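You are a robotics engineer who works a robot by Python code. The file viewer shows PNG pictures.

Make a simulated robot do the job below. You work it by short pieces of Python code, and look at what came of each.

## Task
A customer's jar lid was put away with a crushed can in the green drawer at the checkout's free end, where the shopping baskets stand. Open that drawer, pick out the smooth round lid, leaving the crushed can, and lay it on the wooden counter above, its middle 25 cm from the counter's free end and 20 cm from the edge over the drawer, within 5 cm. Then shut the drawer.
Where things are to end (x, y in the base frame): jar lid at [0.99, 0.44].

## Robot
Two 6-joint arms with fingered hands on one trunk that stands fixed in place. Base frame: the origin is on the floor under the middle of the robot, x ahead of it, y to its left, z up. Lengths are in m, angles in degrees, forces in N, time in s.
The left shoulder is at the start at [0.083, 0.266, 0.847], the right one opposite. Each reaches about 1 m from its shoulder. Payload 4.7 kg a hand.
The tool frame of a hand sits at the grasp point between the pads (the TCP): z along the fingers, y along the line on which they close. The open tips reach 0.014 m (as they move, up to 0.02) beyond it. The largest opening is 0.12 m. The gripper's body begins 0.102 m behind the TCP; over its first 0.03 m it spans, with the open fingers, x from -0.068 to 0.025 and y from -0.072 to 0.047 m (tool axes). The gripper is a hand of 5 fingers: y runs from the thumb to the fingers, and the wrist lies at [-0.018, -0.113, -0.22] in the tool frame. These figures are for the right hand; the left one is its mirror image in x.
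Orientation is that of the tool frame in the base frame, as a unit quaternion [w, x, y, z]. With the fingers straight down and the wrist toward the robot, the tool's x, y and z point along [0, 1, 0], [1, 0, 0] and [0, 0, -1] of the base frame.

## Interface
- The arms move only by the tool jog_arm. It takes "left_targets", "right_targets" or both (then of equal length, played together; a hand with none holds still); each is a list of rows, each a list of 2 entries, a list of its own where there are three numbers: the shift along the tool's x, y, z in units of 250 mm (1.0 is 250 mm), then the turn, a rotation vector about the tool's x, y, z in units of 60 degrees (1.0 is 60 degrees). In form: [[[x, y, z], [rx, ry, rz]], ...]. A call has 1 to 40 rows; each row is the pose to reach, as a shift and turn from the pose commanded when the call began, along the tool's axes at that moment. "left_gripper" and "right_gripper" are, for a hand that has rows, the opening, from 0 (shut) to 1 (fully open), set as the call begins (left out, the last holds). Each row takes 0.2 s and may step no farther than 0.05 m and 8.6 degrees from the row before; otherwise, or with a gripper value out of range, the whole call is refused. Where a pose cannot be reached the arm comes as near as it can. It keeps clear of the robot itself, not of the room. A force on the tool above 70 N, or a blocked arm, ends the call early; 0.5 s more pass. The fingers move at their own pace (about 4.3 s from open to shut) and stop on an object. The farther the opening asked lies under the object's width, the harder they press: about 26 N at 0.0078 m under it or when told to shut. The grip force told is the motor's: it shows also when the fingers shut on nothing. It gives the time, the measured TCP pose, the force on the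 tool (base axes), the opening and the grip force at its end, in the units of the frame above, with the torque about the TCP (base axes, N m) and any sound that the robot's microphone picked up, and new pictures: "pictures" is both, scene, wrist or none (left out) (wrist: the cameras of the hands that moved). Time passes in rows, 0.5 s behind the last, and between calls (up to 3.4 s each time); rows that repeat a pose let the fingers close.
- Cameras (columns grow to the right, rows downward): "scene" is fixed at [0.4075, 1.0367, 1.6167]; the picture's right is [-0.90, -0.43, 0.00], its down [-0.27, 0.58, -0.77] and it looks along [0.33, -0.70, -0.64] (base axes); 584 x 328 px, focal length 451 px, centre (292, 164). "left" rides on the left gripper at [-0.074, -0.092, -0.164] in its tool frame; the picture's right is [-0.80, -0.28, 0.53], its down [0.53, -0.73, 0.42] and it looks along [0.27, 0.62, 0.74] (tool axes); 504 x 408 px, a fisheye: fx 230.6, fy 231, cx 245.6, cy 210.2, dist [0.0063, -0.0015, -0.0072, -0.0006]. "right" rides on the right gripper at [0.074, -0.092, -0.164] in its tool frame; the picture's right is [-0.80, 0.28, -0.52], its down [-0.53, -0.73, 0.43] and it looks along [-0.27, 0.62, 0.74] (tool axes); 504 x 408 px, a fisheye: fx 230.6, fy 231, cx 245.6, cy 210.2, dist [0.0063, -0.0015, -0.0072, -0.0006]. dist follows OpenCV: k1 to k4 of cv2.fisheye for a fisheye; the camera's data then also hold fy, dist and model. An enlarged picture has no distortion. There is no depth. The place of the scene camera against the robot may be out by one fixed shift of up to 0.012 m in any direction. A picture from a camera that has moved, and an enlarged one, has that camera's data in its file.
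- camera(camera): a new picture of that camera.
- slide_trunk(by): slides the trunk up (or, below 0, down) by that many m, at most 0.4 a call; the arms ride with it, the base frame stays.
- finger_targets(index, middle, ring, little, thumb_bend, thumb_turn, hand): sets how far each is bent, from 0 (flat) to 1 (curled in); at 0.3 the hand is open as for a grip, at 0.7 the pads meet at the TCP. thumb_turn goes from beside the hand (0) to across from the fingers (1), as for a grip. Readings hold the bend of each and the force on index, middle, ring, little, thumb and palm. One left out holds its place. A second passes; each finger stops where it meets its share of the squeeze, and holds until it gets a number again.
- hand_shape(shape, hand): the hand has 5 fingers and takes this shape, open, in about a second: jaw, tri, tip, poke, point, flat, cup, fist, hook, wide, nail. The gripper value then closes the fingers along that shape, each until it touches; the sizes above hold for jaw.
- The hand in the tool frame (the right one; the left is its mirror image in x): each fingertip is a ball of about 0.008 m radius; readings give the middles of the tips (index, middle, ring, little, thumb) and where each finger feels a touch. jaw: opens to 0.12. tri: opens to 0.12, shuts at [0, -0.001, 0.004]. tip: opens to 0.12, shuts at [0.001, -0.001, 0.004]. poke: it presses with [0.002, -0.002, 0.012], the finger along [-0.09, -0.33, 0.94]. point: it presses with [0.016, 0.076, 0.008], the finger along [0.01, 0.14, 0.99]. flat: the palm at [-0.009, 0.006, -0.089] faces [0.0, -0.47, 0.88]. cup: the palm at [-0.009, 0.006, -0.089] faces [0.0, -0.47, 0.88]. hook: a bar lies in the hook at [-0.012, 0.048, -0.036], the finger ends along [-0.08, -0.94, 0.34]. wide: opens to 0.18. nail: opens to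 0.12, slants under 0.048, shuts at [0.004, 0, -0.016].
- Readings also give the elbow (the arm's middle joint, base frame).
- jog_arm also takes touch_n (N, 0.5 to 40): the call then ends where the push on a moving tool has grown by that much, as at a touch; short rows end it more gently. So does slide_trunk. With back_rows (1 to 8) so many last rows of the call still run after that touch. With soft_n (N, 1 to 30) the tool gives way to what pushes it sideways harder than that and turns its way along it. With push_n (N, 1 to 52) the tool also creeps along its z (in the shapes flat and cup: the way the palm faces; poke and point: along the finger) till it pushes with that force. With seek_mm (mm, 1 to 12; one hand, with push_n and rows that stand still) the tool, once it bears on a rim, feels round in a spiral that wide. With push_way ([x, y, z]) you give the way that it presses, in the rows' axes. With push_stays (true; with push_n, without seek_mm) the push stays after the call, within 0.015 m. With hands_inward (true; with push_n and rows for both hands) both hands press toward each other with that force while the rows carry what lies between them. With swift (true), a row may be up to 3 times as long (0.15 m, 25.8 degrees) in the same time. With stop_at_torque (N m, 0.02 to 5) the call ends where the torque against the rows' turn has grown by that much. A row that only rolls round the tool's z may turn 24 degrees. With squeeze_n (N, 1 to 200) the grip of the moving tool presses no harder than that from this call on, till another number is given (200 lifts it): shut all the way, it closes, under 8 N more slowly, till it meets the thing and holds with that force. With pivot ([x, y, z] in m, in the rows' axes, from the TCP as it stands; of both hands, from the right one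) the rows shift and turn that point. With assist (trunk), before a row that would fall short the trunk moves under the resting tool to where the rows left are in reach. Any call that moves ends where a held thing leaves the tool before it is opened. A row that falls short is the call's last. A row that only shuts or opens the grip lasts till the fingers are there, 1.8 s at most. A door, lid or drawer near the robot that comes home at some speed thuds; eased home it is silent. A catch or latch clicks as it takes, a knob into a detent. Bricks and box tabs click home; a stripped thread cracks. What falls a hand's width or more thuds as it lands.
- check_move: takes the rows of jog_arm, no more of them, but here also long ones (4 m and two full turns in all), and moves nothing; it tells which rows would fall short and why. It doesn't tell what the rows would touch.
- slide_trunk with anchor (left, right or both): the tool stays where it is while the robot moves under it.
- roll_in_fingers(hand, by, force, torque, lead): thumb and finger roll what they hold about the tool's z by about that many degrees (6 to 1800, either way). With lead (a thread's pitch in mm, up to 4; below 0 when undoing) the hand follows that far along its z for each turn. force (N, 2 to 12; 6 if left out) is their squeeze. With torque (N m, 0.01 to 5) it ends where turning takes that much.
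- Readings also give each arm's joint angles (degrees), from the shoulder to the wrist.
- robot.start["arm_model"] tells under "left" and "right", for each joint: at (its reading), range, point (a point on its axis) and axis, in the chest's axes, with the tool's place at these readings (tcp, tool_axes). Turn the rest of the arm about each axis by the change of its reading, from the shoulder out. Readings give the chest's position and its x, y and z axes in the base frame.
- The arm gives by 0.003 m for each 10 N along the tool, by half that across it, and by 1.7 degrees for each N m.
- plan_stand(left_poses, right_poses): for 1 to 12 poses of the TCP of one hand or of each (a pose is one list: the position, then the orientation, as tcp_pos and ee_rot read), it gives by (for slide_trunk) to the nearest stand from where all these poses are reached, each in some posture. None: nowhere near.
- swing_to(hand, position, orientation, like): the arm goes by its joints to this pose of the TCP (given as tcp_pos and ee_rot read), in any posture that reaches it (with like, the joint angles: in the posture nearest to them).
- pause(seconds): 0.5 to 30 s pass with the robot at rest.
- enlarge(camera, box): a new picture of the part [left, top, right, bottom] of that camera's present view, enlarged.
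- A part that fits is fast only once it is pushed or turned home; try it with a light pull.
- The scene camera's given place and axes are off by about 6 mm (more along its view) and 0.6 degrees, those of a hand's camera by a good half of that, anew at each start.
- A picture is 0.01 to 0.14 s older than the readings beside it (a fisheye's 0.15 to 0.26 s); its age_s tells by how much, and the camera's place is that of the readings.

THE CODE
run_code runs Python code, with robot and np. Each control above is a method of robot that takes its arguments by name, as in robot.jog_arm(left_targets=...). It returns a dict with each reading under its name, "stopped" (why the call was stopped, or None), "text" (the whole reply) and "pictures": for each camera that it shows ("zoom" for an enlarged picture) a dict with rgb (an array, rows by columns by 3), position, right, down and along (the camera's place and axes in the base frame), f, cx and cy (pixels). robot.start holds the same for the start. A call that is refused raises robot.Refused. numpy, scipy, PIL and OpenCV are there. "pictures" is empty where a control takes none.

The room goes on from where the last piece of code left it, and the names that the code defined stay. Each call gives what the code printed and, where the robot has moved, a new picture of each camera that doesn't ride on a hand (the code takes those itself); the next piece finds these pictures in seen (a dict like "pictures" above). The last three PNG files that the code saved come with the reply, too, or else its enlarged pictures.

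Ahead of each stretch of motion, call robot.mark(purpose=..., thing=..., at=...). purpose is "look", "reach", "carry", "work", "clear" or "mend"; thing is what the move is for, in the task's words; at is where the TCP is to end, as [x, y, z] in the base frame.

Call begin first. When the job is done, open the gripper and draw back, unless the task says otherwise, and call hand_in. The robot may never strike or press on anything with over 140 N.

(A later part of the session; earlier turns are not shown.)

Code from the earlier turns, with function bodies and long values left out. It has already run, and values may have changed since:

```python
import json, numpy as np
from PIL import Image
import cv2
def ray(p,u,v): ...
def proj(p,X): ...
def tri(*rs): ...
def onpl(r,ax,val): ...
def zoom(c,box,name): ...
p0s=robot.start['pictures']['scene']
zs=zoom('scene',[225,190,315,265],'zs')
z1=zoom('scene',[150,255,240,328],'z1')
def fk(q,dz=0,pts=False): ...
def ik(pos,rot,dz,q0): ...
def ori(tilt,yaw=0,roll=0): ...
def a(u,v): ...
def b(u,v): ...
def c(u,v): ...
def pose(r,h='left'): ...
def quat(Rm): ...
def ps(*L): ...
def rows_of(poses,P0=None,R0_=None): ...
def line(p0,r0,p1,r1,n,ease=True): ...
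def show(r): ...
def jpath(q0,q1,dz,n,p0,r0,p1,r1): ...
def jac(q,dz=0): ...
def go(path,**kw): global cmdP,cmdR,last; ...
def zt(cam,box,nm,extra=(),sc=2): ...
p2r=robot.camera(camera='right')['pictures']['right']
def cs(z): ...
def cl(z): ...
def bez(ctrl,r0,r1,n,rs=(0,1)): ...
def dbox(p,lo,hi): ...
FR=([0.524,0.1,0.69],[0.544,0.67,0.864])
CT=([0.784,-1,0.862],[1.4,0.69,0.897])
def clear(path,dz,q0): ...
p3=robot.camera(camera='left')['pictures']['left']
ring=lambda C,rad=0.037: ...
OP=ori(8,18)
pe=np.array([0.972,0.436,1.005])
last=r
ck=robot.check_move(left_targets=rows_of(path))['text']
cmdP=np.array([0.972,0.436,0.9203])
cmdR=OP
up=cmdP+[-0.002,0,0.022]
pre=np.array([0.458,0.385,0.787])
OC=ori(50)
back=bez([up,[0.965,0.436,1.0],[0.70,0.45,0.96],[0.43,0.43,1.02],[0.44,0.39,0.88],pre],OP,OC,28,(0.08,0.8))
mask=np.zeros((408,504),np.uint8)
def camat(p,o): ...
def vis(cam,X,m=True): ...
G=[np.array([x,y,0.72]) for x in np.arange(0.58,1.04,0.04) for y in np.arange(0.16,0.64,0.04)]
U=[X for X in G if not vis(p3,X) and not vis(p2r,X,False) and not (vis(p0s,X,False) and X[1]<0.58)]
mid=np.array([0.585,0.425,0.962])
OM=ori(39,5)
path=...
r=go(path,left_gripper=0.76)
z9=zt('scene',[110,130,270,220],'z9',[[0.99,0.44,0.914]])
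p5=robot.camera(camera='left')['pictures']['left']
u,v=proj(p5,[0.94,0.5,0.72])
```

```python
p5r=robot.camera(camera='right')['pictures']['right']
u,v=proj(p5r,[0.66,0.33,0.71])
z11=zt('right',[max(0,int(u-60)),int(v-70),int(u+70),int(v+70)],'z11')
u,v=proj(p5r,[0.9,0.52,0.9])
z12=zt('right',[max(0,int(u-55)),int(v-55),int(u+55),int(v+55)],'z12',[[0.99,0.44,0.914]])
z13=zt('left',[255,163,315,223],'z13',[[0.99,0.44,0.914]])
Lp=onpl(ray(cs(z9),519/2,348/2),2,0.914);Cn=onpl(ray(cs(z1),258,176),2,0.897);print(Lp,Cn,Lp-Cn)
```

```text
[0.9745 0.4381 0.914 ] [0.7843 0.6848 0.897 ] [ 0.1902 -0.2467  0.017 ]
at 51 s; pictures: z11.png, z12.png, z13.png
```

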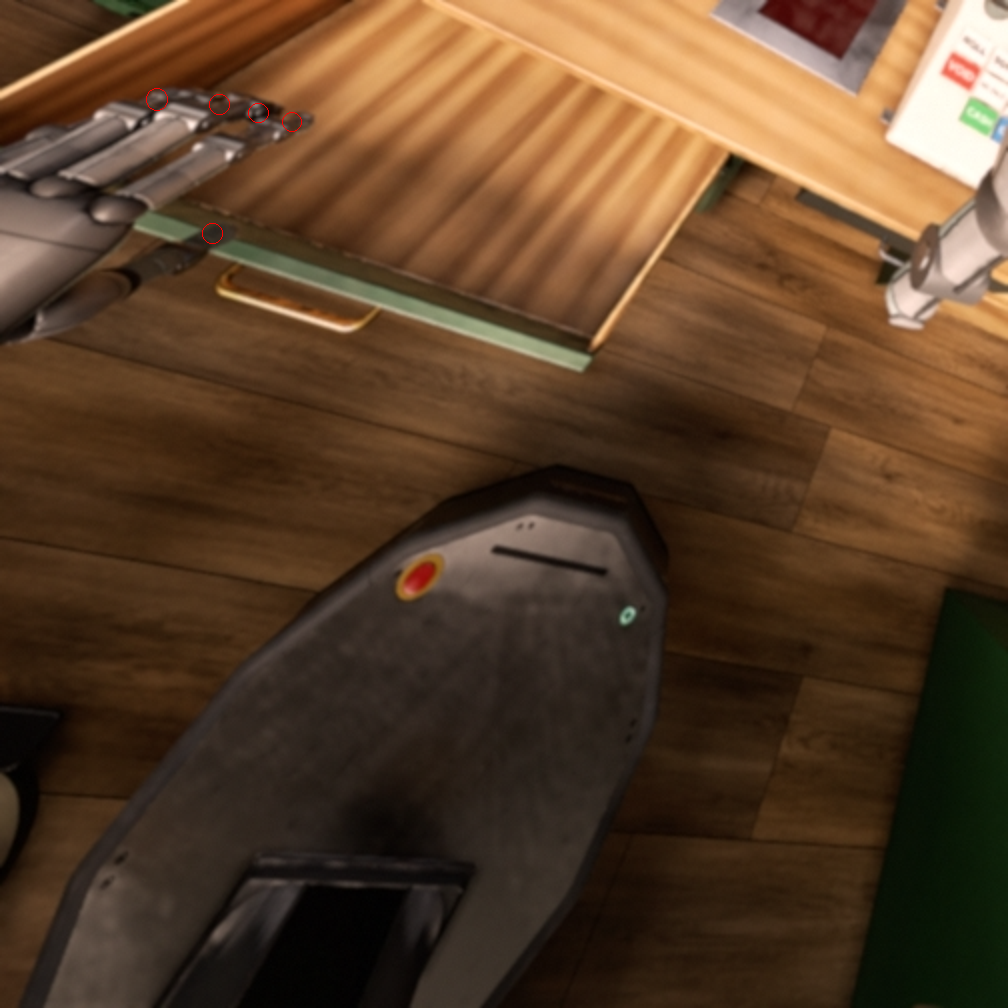

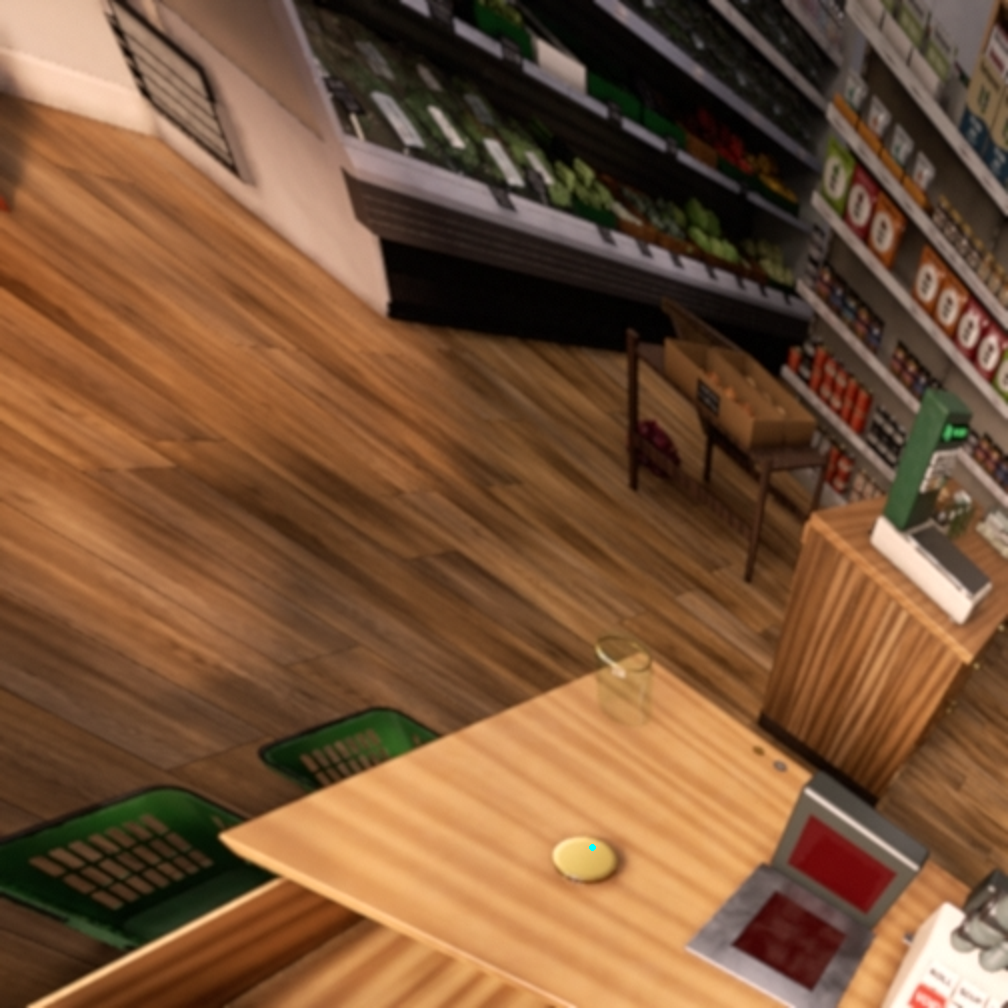

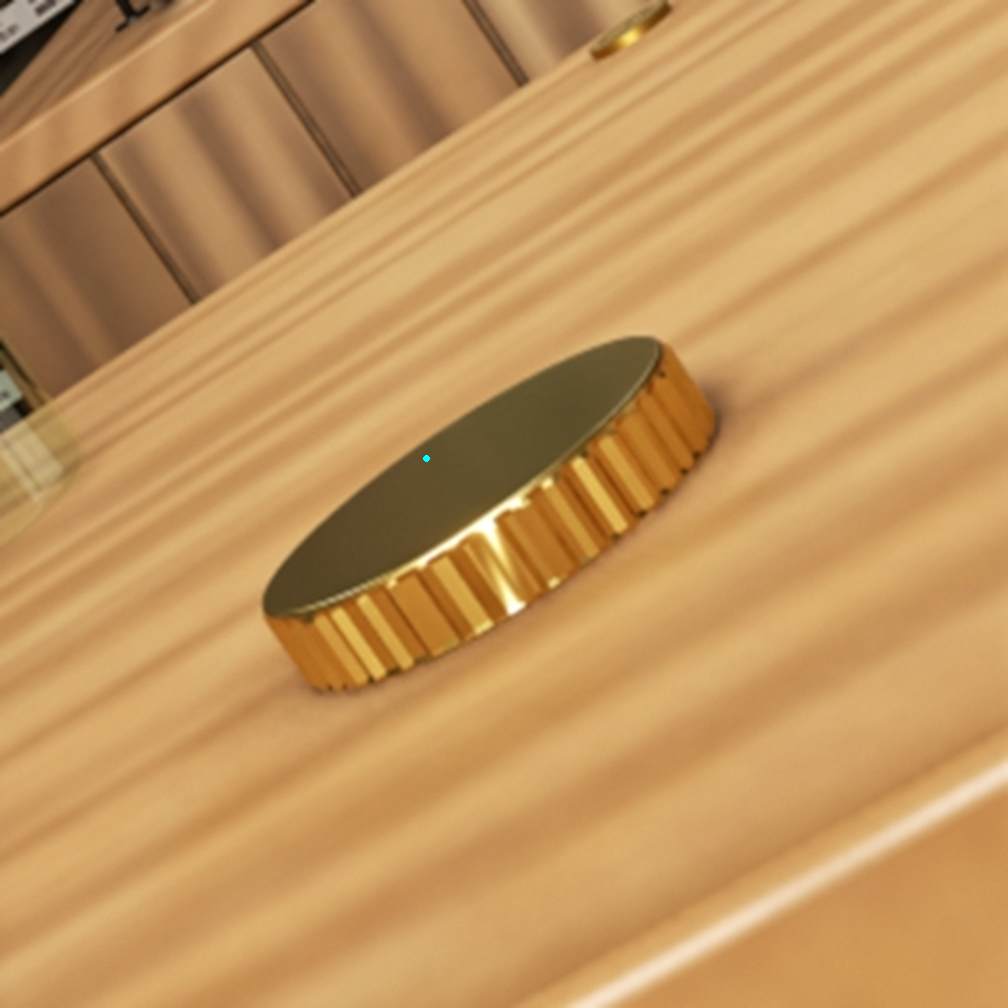

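```python
pre=np.array([0.472,0.385,0.787])
path=bez([cmdP,[0.45,0.41,0.955],[0.445,0.39,0.86],[0.44,0.385,0.787],pre],cmdR,OC,14,(0,0.5))
clear(path,0.326,last['left_joint angles'])
ck=robot.check_move(left_targets=rows_of(path))['text'];print(ck)
if ck.startswith('every'):
    robot.mark(purpose='reach',thing='green drawer',at=pre.tolist())
    r=go(path)
    z8b=zt('scene',[320,200,470,310],'z8')
```

```text
[0.5751 0.4239 0.9613] [  2.  53. 139.  10. -63.  48.] 0.0 front 0.041 counter 0.176
[0.5611 0.4221 0.9595] [ -1.  54. 141.   8. -61.  50.] 0.0 front 0.040 counter 0.188
[0.544  0.4197 0.956 ] [ -4.  54. 143.   5. -59.  52.] 0.0 front 0.042 counter 0.203
[0.5248 0.4165 0.9495] [ -9.  54. 144.   0. -54.  55.] 0.0029 front 0.048 counter 0.219
[0.5051 0.4126 0.9392] [-14.  53. 144.  -5. -48.  57.] 0.0075 front 0.059 counter 0.235
[0.4868 0.408  0.9244] [-19.  50. 144. -10. -42.  57.] 0.0065 front 0.071 counter 0.249
[0.4717 0.4033 0.9054] [-23.  45. 144. -14. -37.  55.] 0.0 front 0.080 counter 0.261
[0.4608 0.3987 0.8838] [-25.  41. 142. -15. -32.  52.] 0.0 front 0.060 counter 0.268
[0.454  0.3946 0.8611] [-27.  36. 140. -15. -28.  48.] 0.0 front 0.041 counter 0.273
[0.4509 0.3911 0.839 ] [-28.  32. 138. -14. -24.  44.] 0.0 front 0.025 counter 0.276
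[0.4511 0.3883 0.8187] [-28.  29. 135. -12. -20.  40.] 0.0 front 0.016 counter 0.275
[0.4548 0.3863 0.8016] [-28.  27. 132. -11. -17.  36.] 0.0 front 0.012 counter 0.272
[0.4627 0.3852 0.79  ] [-27.  25. 130.  -9. -16.  33.] 0.0 front 0.004 counter 0.265
[0.472 0.385 0.787] [-26.  25. 129.  -8. -16.  32.] 0.0 front -0.006 counter 0.256
left hand would fall short: row 4, 5, 6, 7 (row 4: joint 3 at its end (1 is at the shoulder); short by 0.012 m and 1.0 degrees; another posture of the arm reaches the last pose; with assist the robot looks for a place from which the rows are in reach)
left fingertips at the last pose, as now bent (base frame): [[0.51, 0.378, 0.827], [0.51, 0.398, 0.827], [0.506, 0.418, 0.83], [0.494, 0.436, 0.843], [0.439, 0.386, 0.744]]
at 51 s; pictures: scene
```

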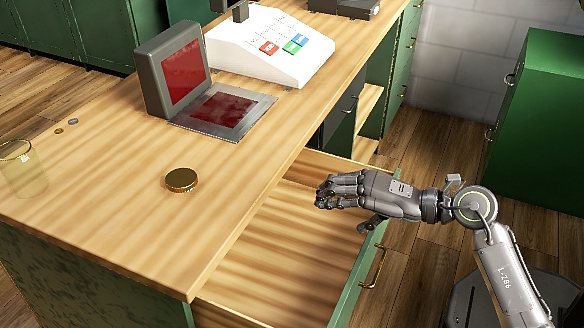

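```python
pre=np.array([0.472,0.39,0.787])
path=bez([cmdP,[0.47,0.46,0.935],[0.455,0.42,0.86],[0.445,0.39,0.787],pre],cmdR,OC,14,(0,0.33))
clear(path,0.326,last['left_joint angles'])
ck=robot.check_move(left_targets=rows_of(path))['text'];print(ck)
if ck.startswith('every'):
    robot.mark(purpose='reach',thing='green drawer',at=pre.tolist())
    r=go(path)
    z8b=zt('scene',[320,200,470,310],'z8')
```

```text
[0.5761 0.4276 0.9597] [  2.  53. 139.  10. -62.  48.] 0.0 front 0.039 counter 0.175
[0.5635 0.4309 0.9559] [ -2.  55. 139.   7. -57.  52.] 0.0 front 0.035 counter 0.185
[0.548  0.4342 0.95  ] [ -7.  57. 140.   2. -52.  56.] 0.0 front 0.033 counter 0.198
[0.5306 0.4368 0.9414] [-13.  57. 140.  -5. -45.  61.] 0.0 front 0.036 counter 0.213
[0.5127 0.4376 0.9294] [-18.  56. 139. -14. -38.  66.] 0.0 front 0.045 counter 0.228
[0.4959 0.436  0.9139] [-21.  54. 139. -18. -35.  67.] 0.0 front 0.060 counter 0.239
[0.4816 0.4319 0.8956] [-24.  50. 139. -20. -32.  65.] 0.0 front 0.070 counter 0.249
[0.4707 0.4257 0.8756] [-26.  46. 138. -21. -29.  62.] 0.0 front 0.051 counter 0.257
[0.4632 0.4183 0.8552] [-27.  41. 137. -20. -26.  57.] 0.0 front 0.032 counter 0.263
[0.4587 0.4104 0.8356] [-28.  36. 135. -19. -22.  52.] 0.0 front 0.017 counter 0.268
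[0.4571 0.4029 0.8176] [-28.  32. 133. -17. -20.  47.] 0.0 front 0.009 counter 0.269
[0.4585 0.3964 0.8021] [-28.  29. 131. -14. -17.  41.] 0.0 front 0.008 counter 0.268
[0.4637 0.3915 0.7907] [-27.  27. 130. -11. -16.  37.] 0.0 front 0.003 counter 0.264
[0.472 0.39  0.787] [-26.  26. 128.  -9. -16.  34.] 0.0 front -0.006 counter 0.256
every row is in reach
left fingertips at the last pose, as now bent (base frame): [[0.51, 0.383, 0.827], [0.51, 0.403, 0.827], [0.506, 0.423, 0.83], [0.494, 0.441, 0.843], [0.439, 0.391, 0.744]]
t: 54.3
left_tcp_pos: [0.4711, 0.3903, 0.7894]
left_ee_rot: [0.296, 0.643, 0.64, 0.298]
left_contact_force: [0.8, 1.0, 0.5]
left_wrist_torque: [-0.01, 0.0, 0.02]
left_gripper_width: 0.093
left_gripper_force: 0.0
left_shape: jaw
left_bend: [0.39, 0.4, 0.4, 0.4, 0.39, 0.99]
left_finger forces: [0.0, 0.1, 0.0, 0.0, 0.0, 0.0]
left_fingertips: [[-0.007, 0.0543, 0.0048], [0.0133, 0.0533, 0.0044], [0.0329, 0.0537, 0.0005], [0.0505, 0.0565, -0.018], [0.0005, -0.0547, 0.004]]
left_joint angles: [-26.1, 26.3, 0.0, 129.7, -8.7, -16.8, 33.5]
left_elbow: [-0.0944, 0.4454, 0.8139]
left joints allow a turn about the tool's z of: [10.0, -120.0]
trunk travel left (down, up): [-0.645, 0.295]
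chest position: [0.0036, 0.0012, 1.1683]
at 54 s; pictures: scene, z8.png
```

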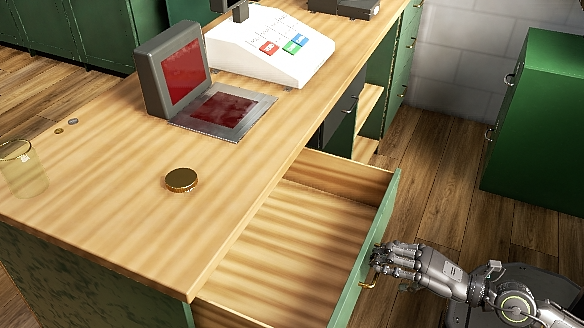

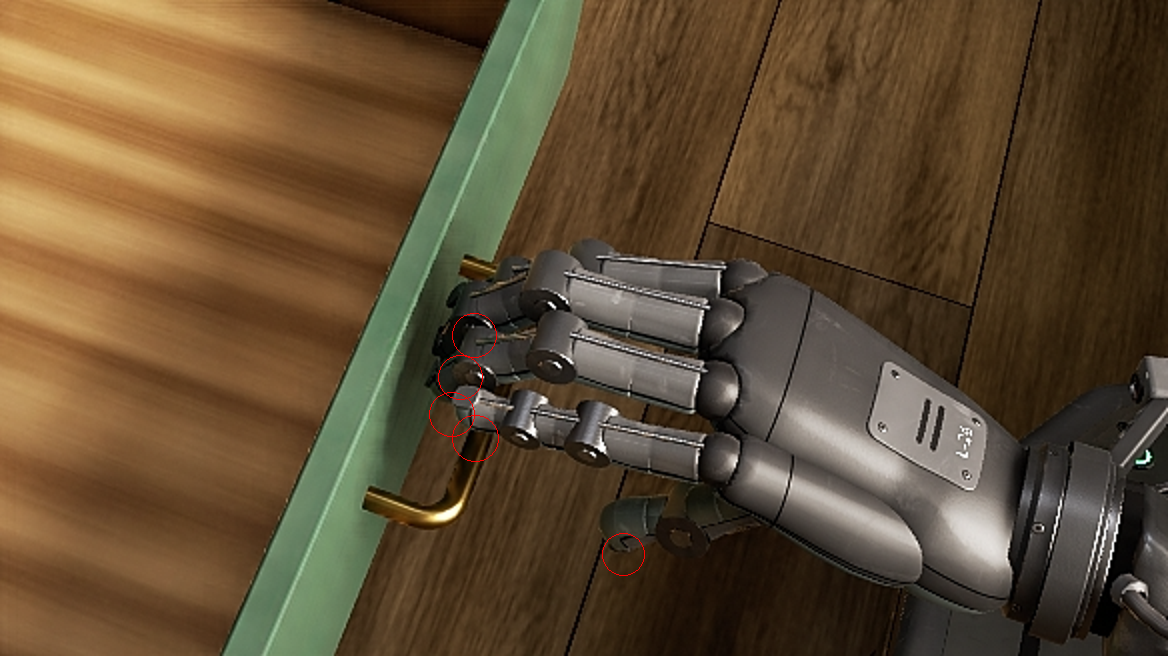

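```python
robot.mark(purpose='work',thing='green drawer',at=[0.748,0.39,0.784])
n=22
path=[(np.array([0.472+(0.736-0.472)*(0.15*t+0.85*(3*t*t-2*t**3)),0.39-0.001*t,0.784]),OC) for t in np.arange(1,n+1)/n]
ck=robot.check_move(left_targets=rows_of(path))['text'];print(ck)
r=go(path)
if r['stopped'] is None and np.linalg.norm(r['left_contact_force'])<12:
    r=go([(cmdP+[d,0,0],OC) for d in np.arange(0.002,0.0241,0.002)],touch_n=6)
z8b=zt('scene',[170,170,370,328],'z8')
z1b=zoom('scene',[150,255,240,328],'z1b')
Image.fromarray(np.vstack([z1['rgb'],z1b['rgb']])).save('z1b.png')
```

```text
every row is in reach
left fingertips at the last pose, as now bent (base frame): [[0.774, 0.381, 0.823], [0.774, 0.401, 0.823], [0.77, 0.421, 0.827], [0.758, 0.439, 0.839], [0.703, 0.389, 0.741]]
t: 59.2
left_tcp_pos: [0.7347, 0.3878, 0.7849]
left_ee_rot: [0.299, 0.642, 0.64, 0.299]
left_contact_force: [-3.2, 1.3, -0.5]
left_wrist_torque: [-0.08, -0.18, -0.01]
left_gripper_width: 0.0914
left_gripper_force: 0.1
left_shape: jaw
left_bend: [0.4, 0.4, 0.4, 0.4, 0.39, 0.99]
left_finger forces: [3.3, 0.1, 0.0, 0.0, 0.1, 0.1]
left_fingertips: [[-0.0066, 0.0537, 0.0038], [0.0133, 0.0533, 0.0044], [0.0329, 0.0537, 0.0005], [0.0505, 0.0565, -0.018], [0.0005, -0.0547, 0.004]]
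left_touch: [[-0.0128, 0.0593, 0.0133], -, -, -, -]
left_joint angles: [8.6, 22.3, 0.0, 98.3, 6.0, -19.4, 16.4]
left_elbow: [0.1716, 0.428, 0.7834]
left joints allow a turn about the tool's z of: [0.0, -160.0]
trunk travel left (down, up): [-0.645, 0.295]
chest position: [0.0041, 0.0031, 1.1682]
t: 61.8
left_tcp_pos: [0.7492, 0.3889, 0.7868]
left_ee_rot: [0.304, 0.641, 0.637, 0.302]
left_contact_force: [-5.6, 0.0, -0.7]
left_wrist_torque: [0.04, -0.13, -0.08]
left_gripper_width: 0.0923
left_gripper_force: 0.2
left_shape: jaw
left_bend: [0.4, 0.39, 0.4, 0.4, 0.39, 0.99]
left_finger forces: [5.5, 0.1, 0.0, 0.0, 0.0, 0.1]
left_fingertips: [[-0.0069, 0.053, 0.0047], [0.0133, 0.0533, 0.0044], [0.0329, 0.0537, 0.0005], [0.0505, 0.0565, -0.018], [0.0005, -0.0547, 0.004]]
left_touch: [[-0.0112, 0.0568, 0.0134], -, -, -, -]
left_joint angles: [10.1, 22.2, 0.0, 95.9, 6.9, -18.1, 15.4]
left_elbow: [0.1801, 0.4253, 0.7836]
left joints allow a turn about the tool's z of: [0.0, -160.0]
trunk travel left (down, up): [-0.645, 0.295]
chest position: [0.0041, 0.003, 1.1682]
stopped in row 11 (left hand): the force on the tool changed by as much as was asked; the commanded pose now lies on the row's line, as far along as the tool got
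z1b (328, 584, 3) {'position': array([0.4075, 1.0367, 1.6167]), 'right': array([-0.9044, -0.4267,  0.    ]), 'down': array([-0.272 ,  0.5767, -0.7704]), 'along': array([ 0.3287, -0.6967, -0.6376]), 'f': 2024.6, 'cx': 727.8, 'cy': -408.9, 'age_s': 0.101}
at 62 s; pictures: scene, z8.png, z1b.png
```

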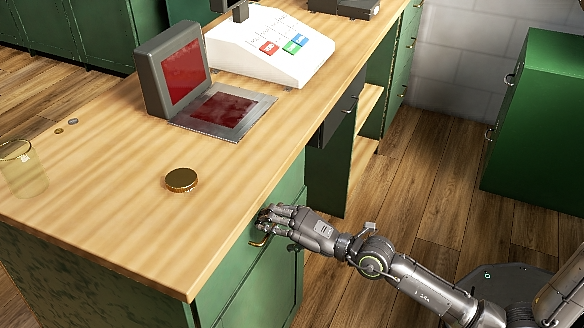

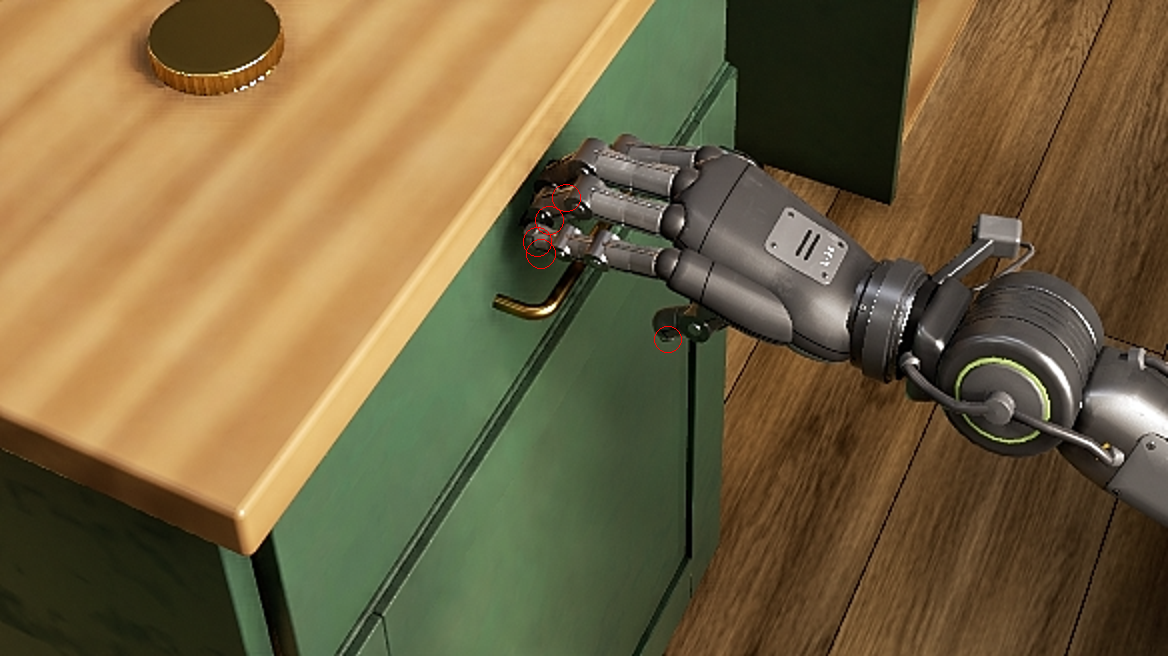

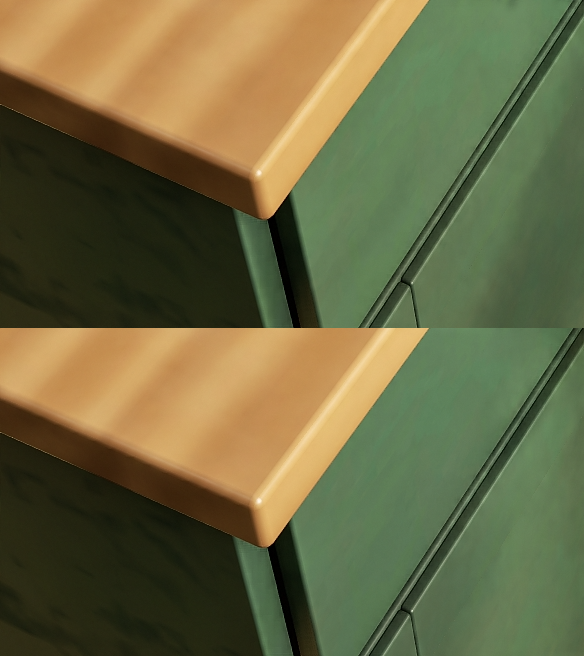

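```python
fin=np.array([0.60,0.39,0.83])
path=bez([cmdP,[0.68,0.39,0.795],fin],cmdR,OC,8)
robot.mark(purpose='clear',thing='green drawer',at=fin.tolist())
r=go(path,left_gripper=1.0)
zsb=zoom('scene',[225,190,315,265],'zsb')
Image.fromarray(np.vstack([zs['rgb'],zsb['rgb']])).save('zsb.png')
pf=robot.camera(camera='scene')['pictures']['scene']
Image.fromarray(np.vstack([p0s['rgb'],pf['rgb']])).resize((1168,1312),Image.LANCZOS).save('fin.png')
```

```text
t: 63.9
left_tcp_pos: [0.6021, 0.3902, 0.8321]
left_ee_rot: [0.295, 0.641, 0.644, 0.296]
left_contact_force: [-0.4, -0.7, 1.0]
left_wrist_torque: [0.01, 0.0, -0.02]
left_gripper_width: 0.1141
left_gripper_force: 0.1
left_shape: jaw
left_bend: [0.3, 0.3, 0.3, 0.3, 0.32, 0.97]
left_finger forces: [0.0, 0.0, 0.0, 0.0, 0.1, 0.0]
left_fingertips: [[-0.0076, 0.069, 0.0042], [0.0126, 0.0679, 0.0056], [0.0326, 0.0688, 0.0018], [0.0512, 0.0662, -0.0223], [0.0001, -0.0689, 0.0029]]
left_joint angles: [-6.5, 27.6, 0.0, 123.2, 0.6, -30.0, 27.0]
left_elbow: [0.053, 0.4638, 0.7898]
left joints allow a turn about the tool's z of: [160.0, -120.0]
trunk travel left (down, up): [-0.645, 0.295]
chest position: [0.0037, 0.0031, 1.1682]
zsb (328, 584, 3) {'position': array([0.4075, 1.0367, 1.6167]), 'right': array([-0.9044, -0.4267,  0.    ]), 'down': array([-0.272 ,  0.5767, -0.7704]), 'along': array([ 0.3287, -0.6967, -0.6376]), 'f': 1970.6, 'cx': 388.2, 'cy': -113.7, 'age_s': 0.058}
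at 64 s; pictures: scene, zsb.png, fin.png
```

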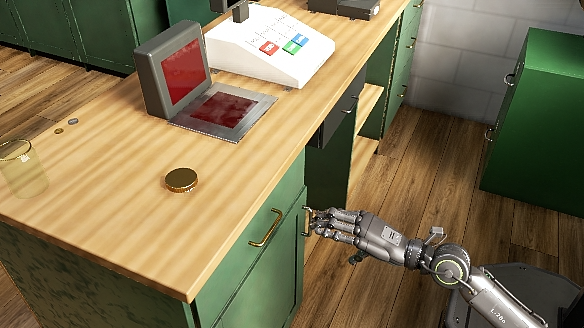

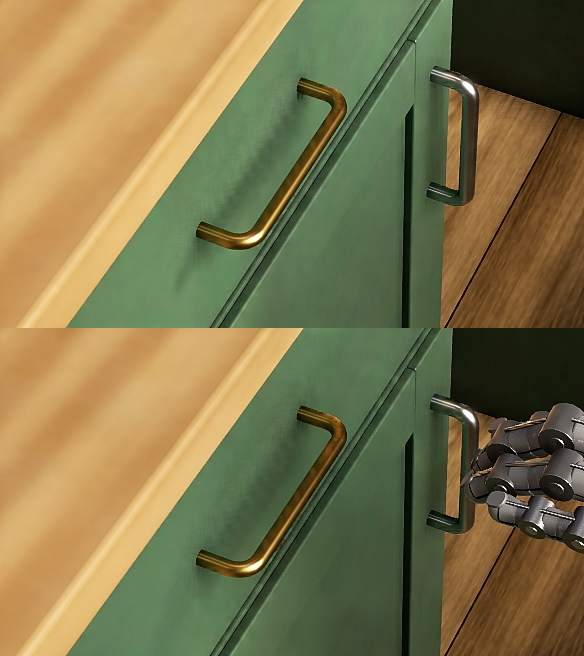

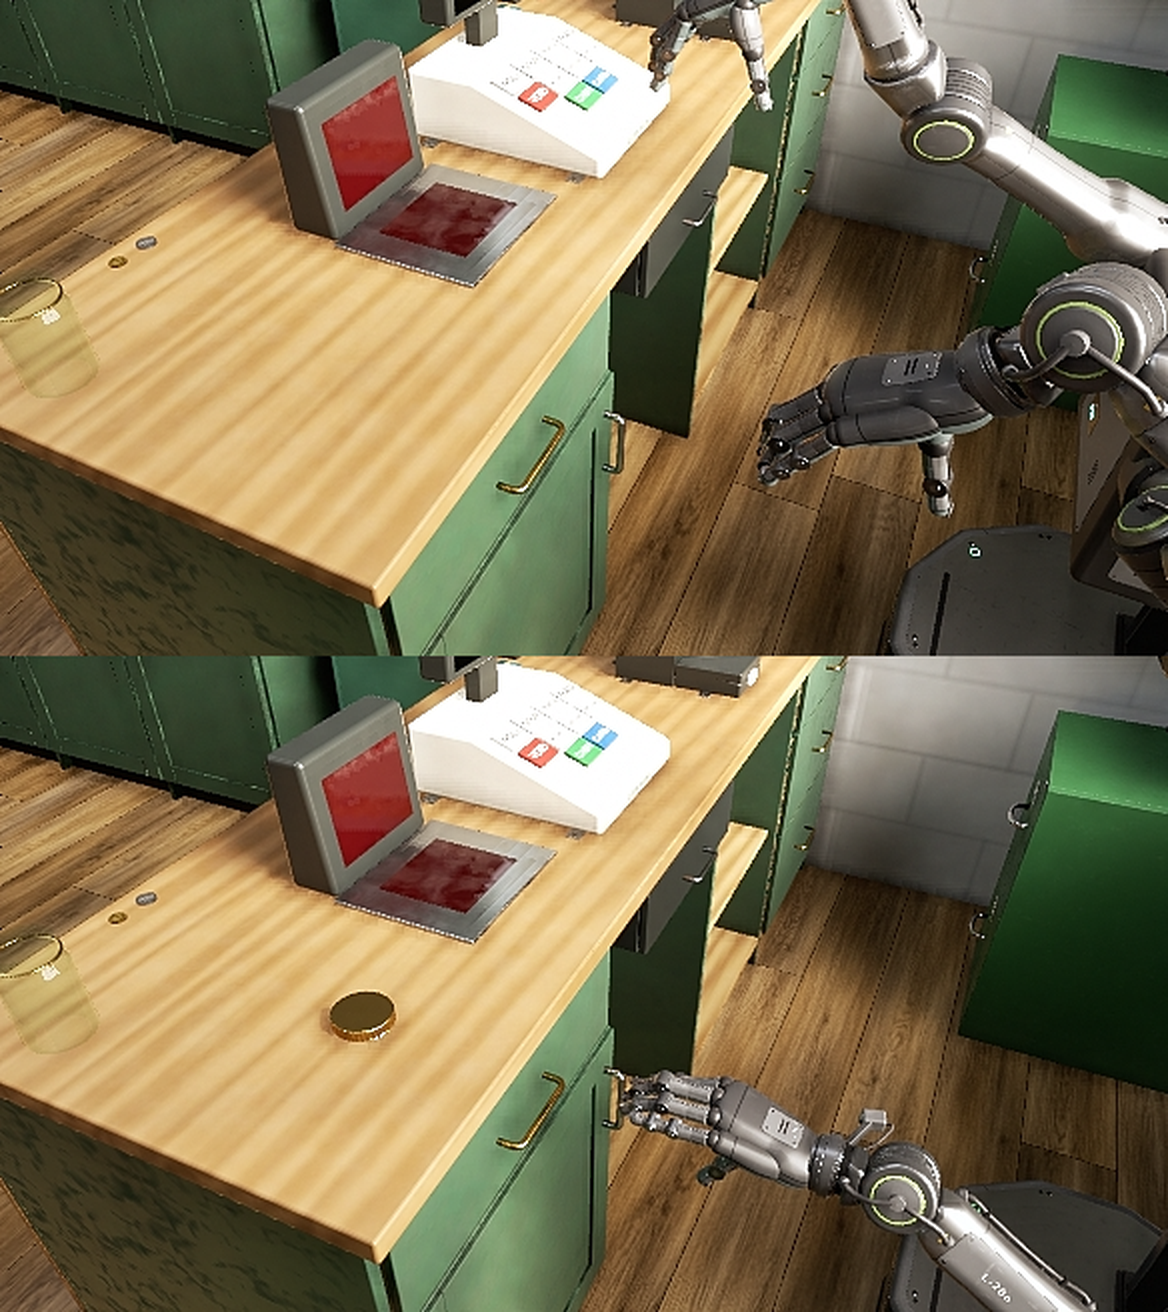

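Request:
hand_in()

```text
Handed in.
```

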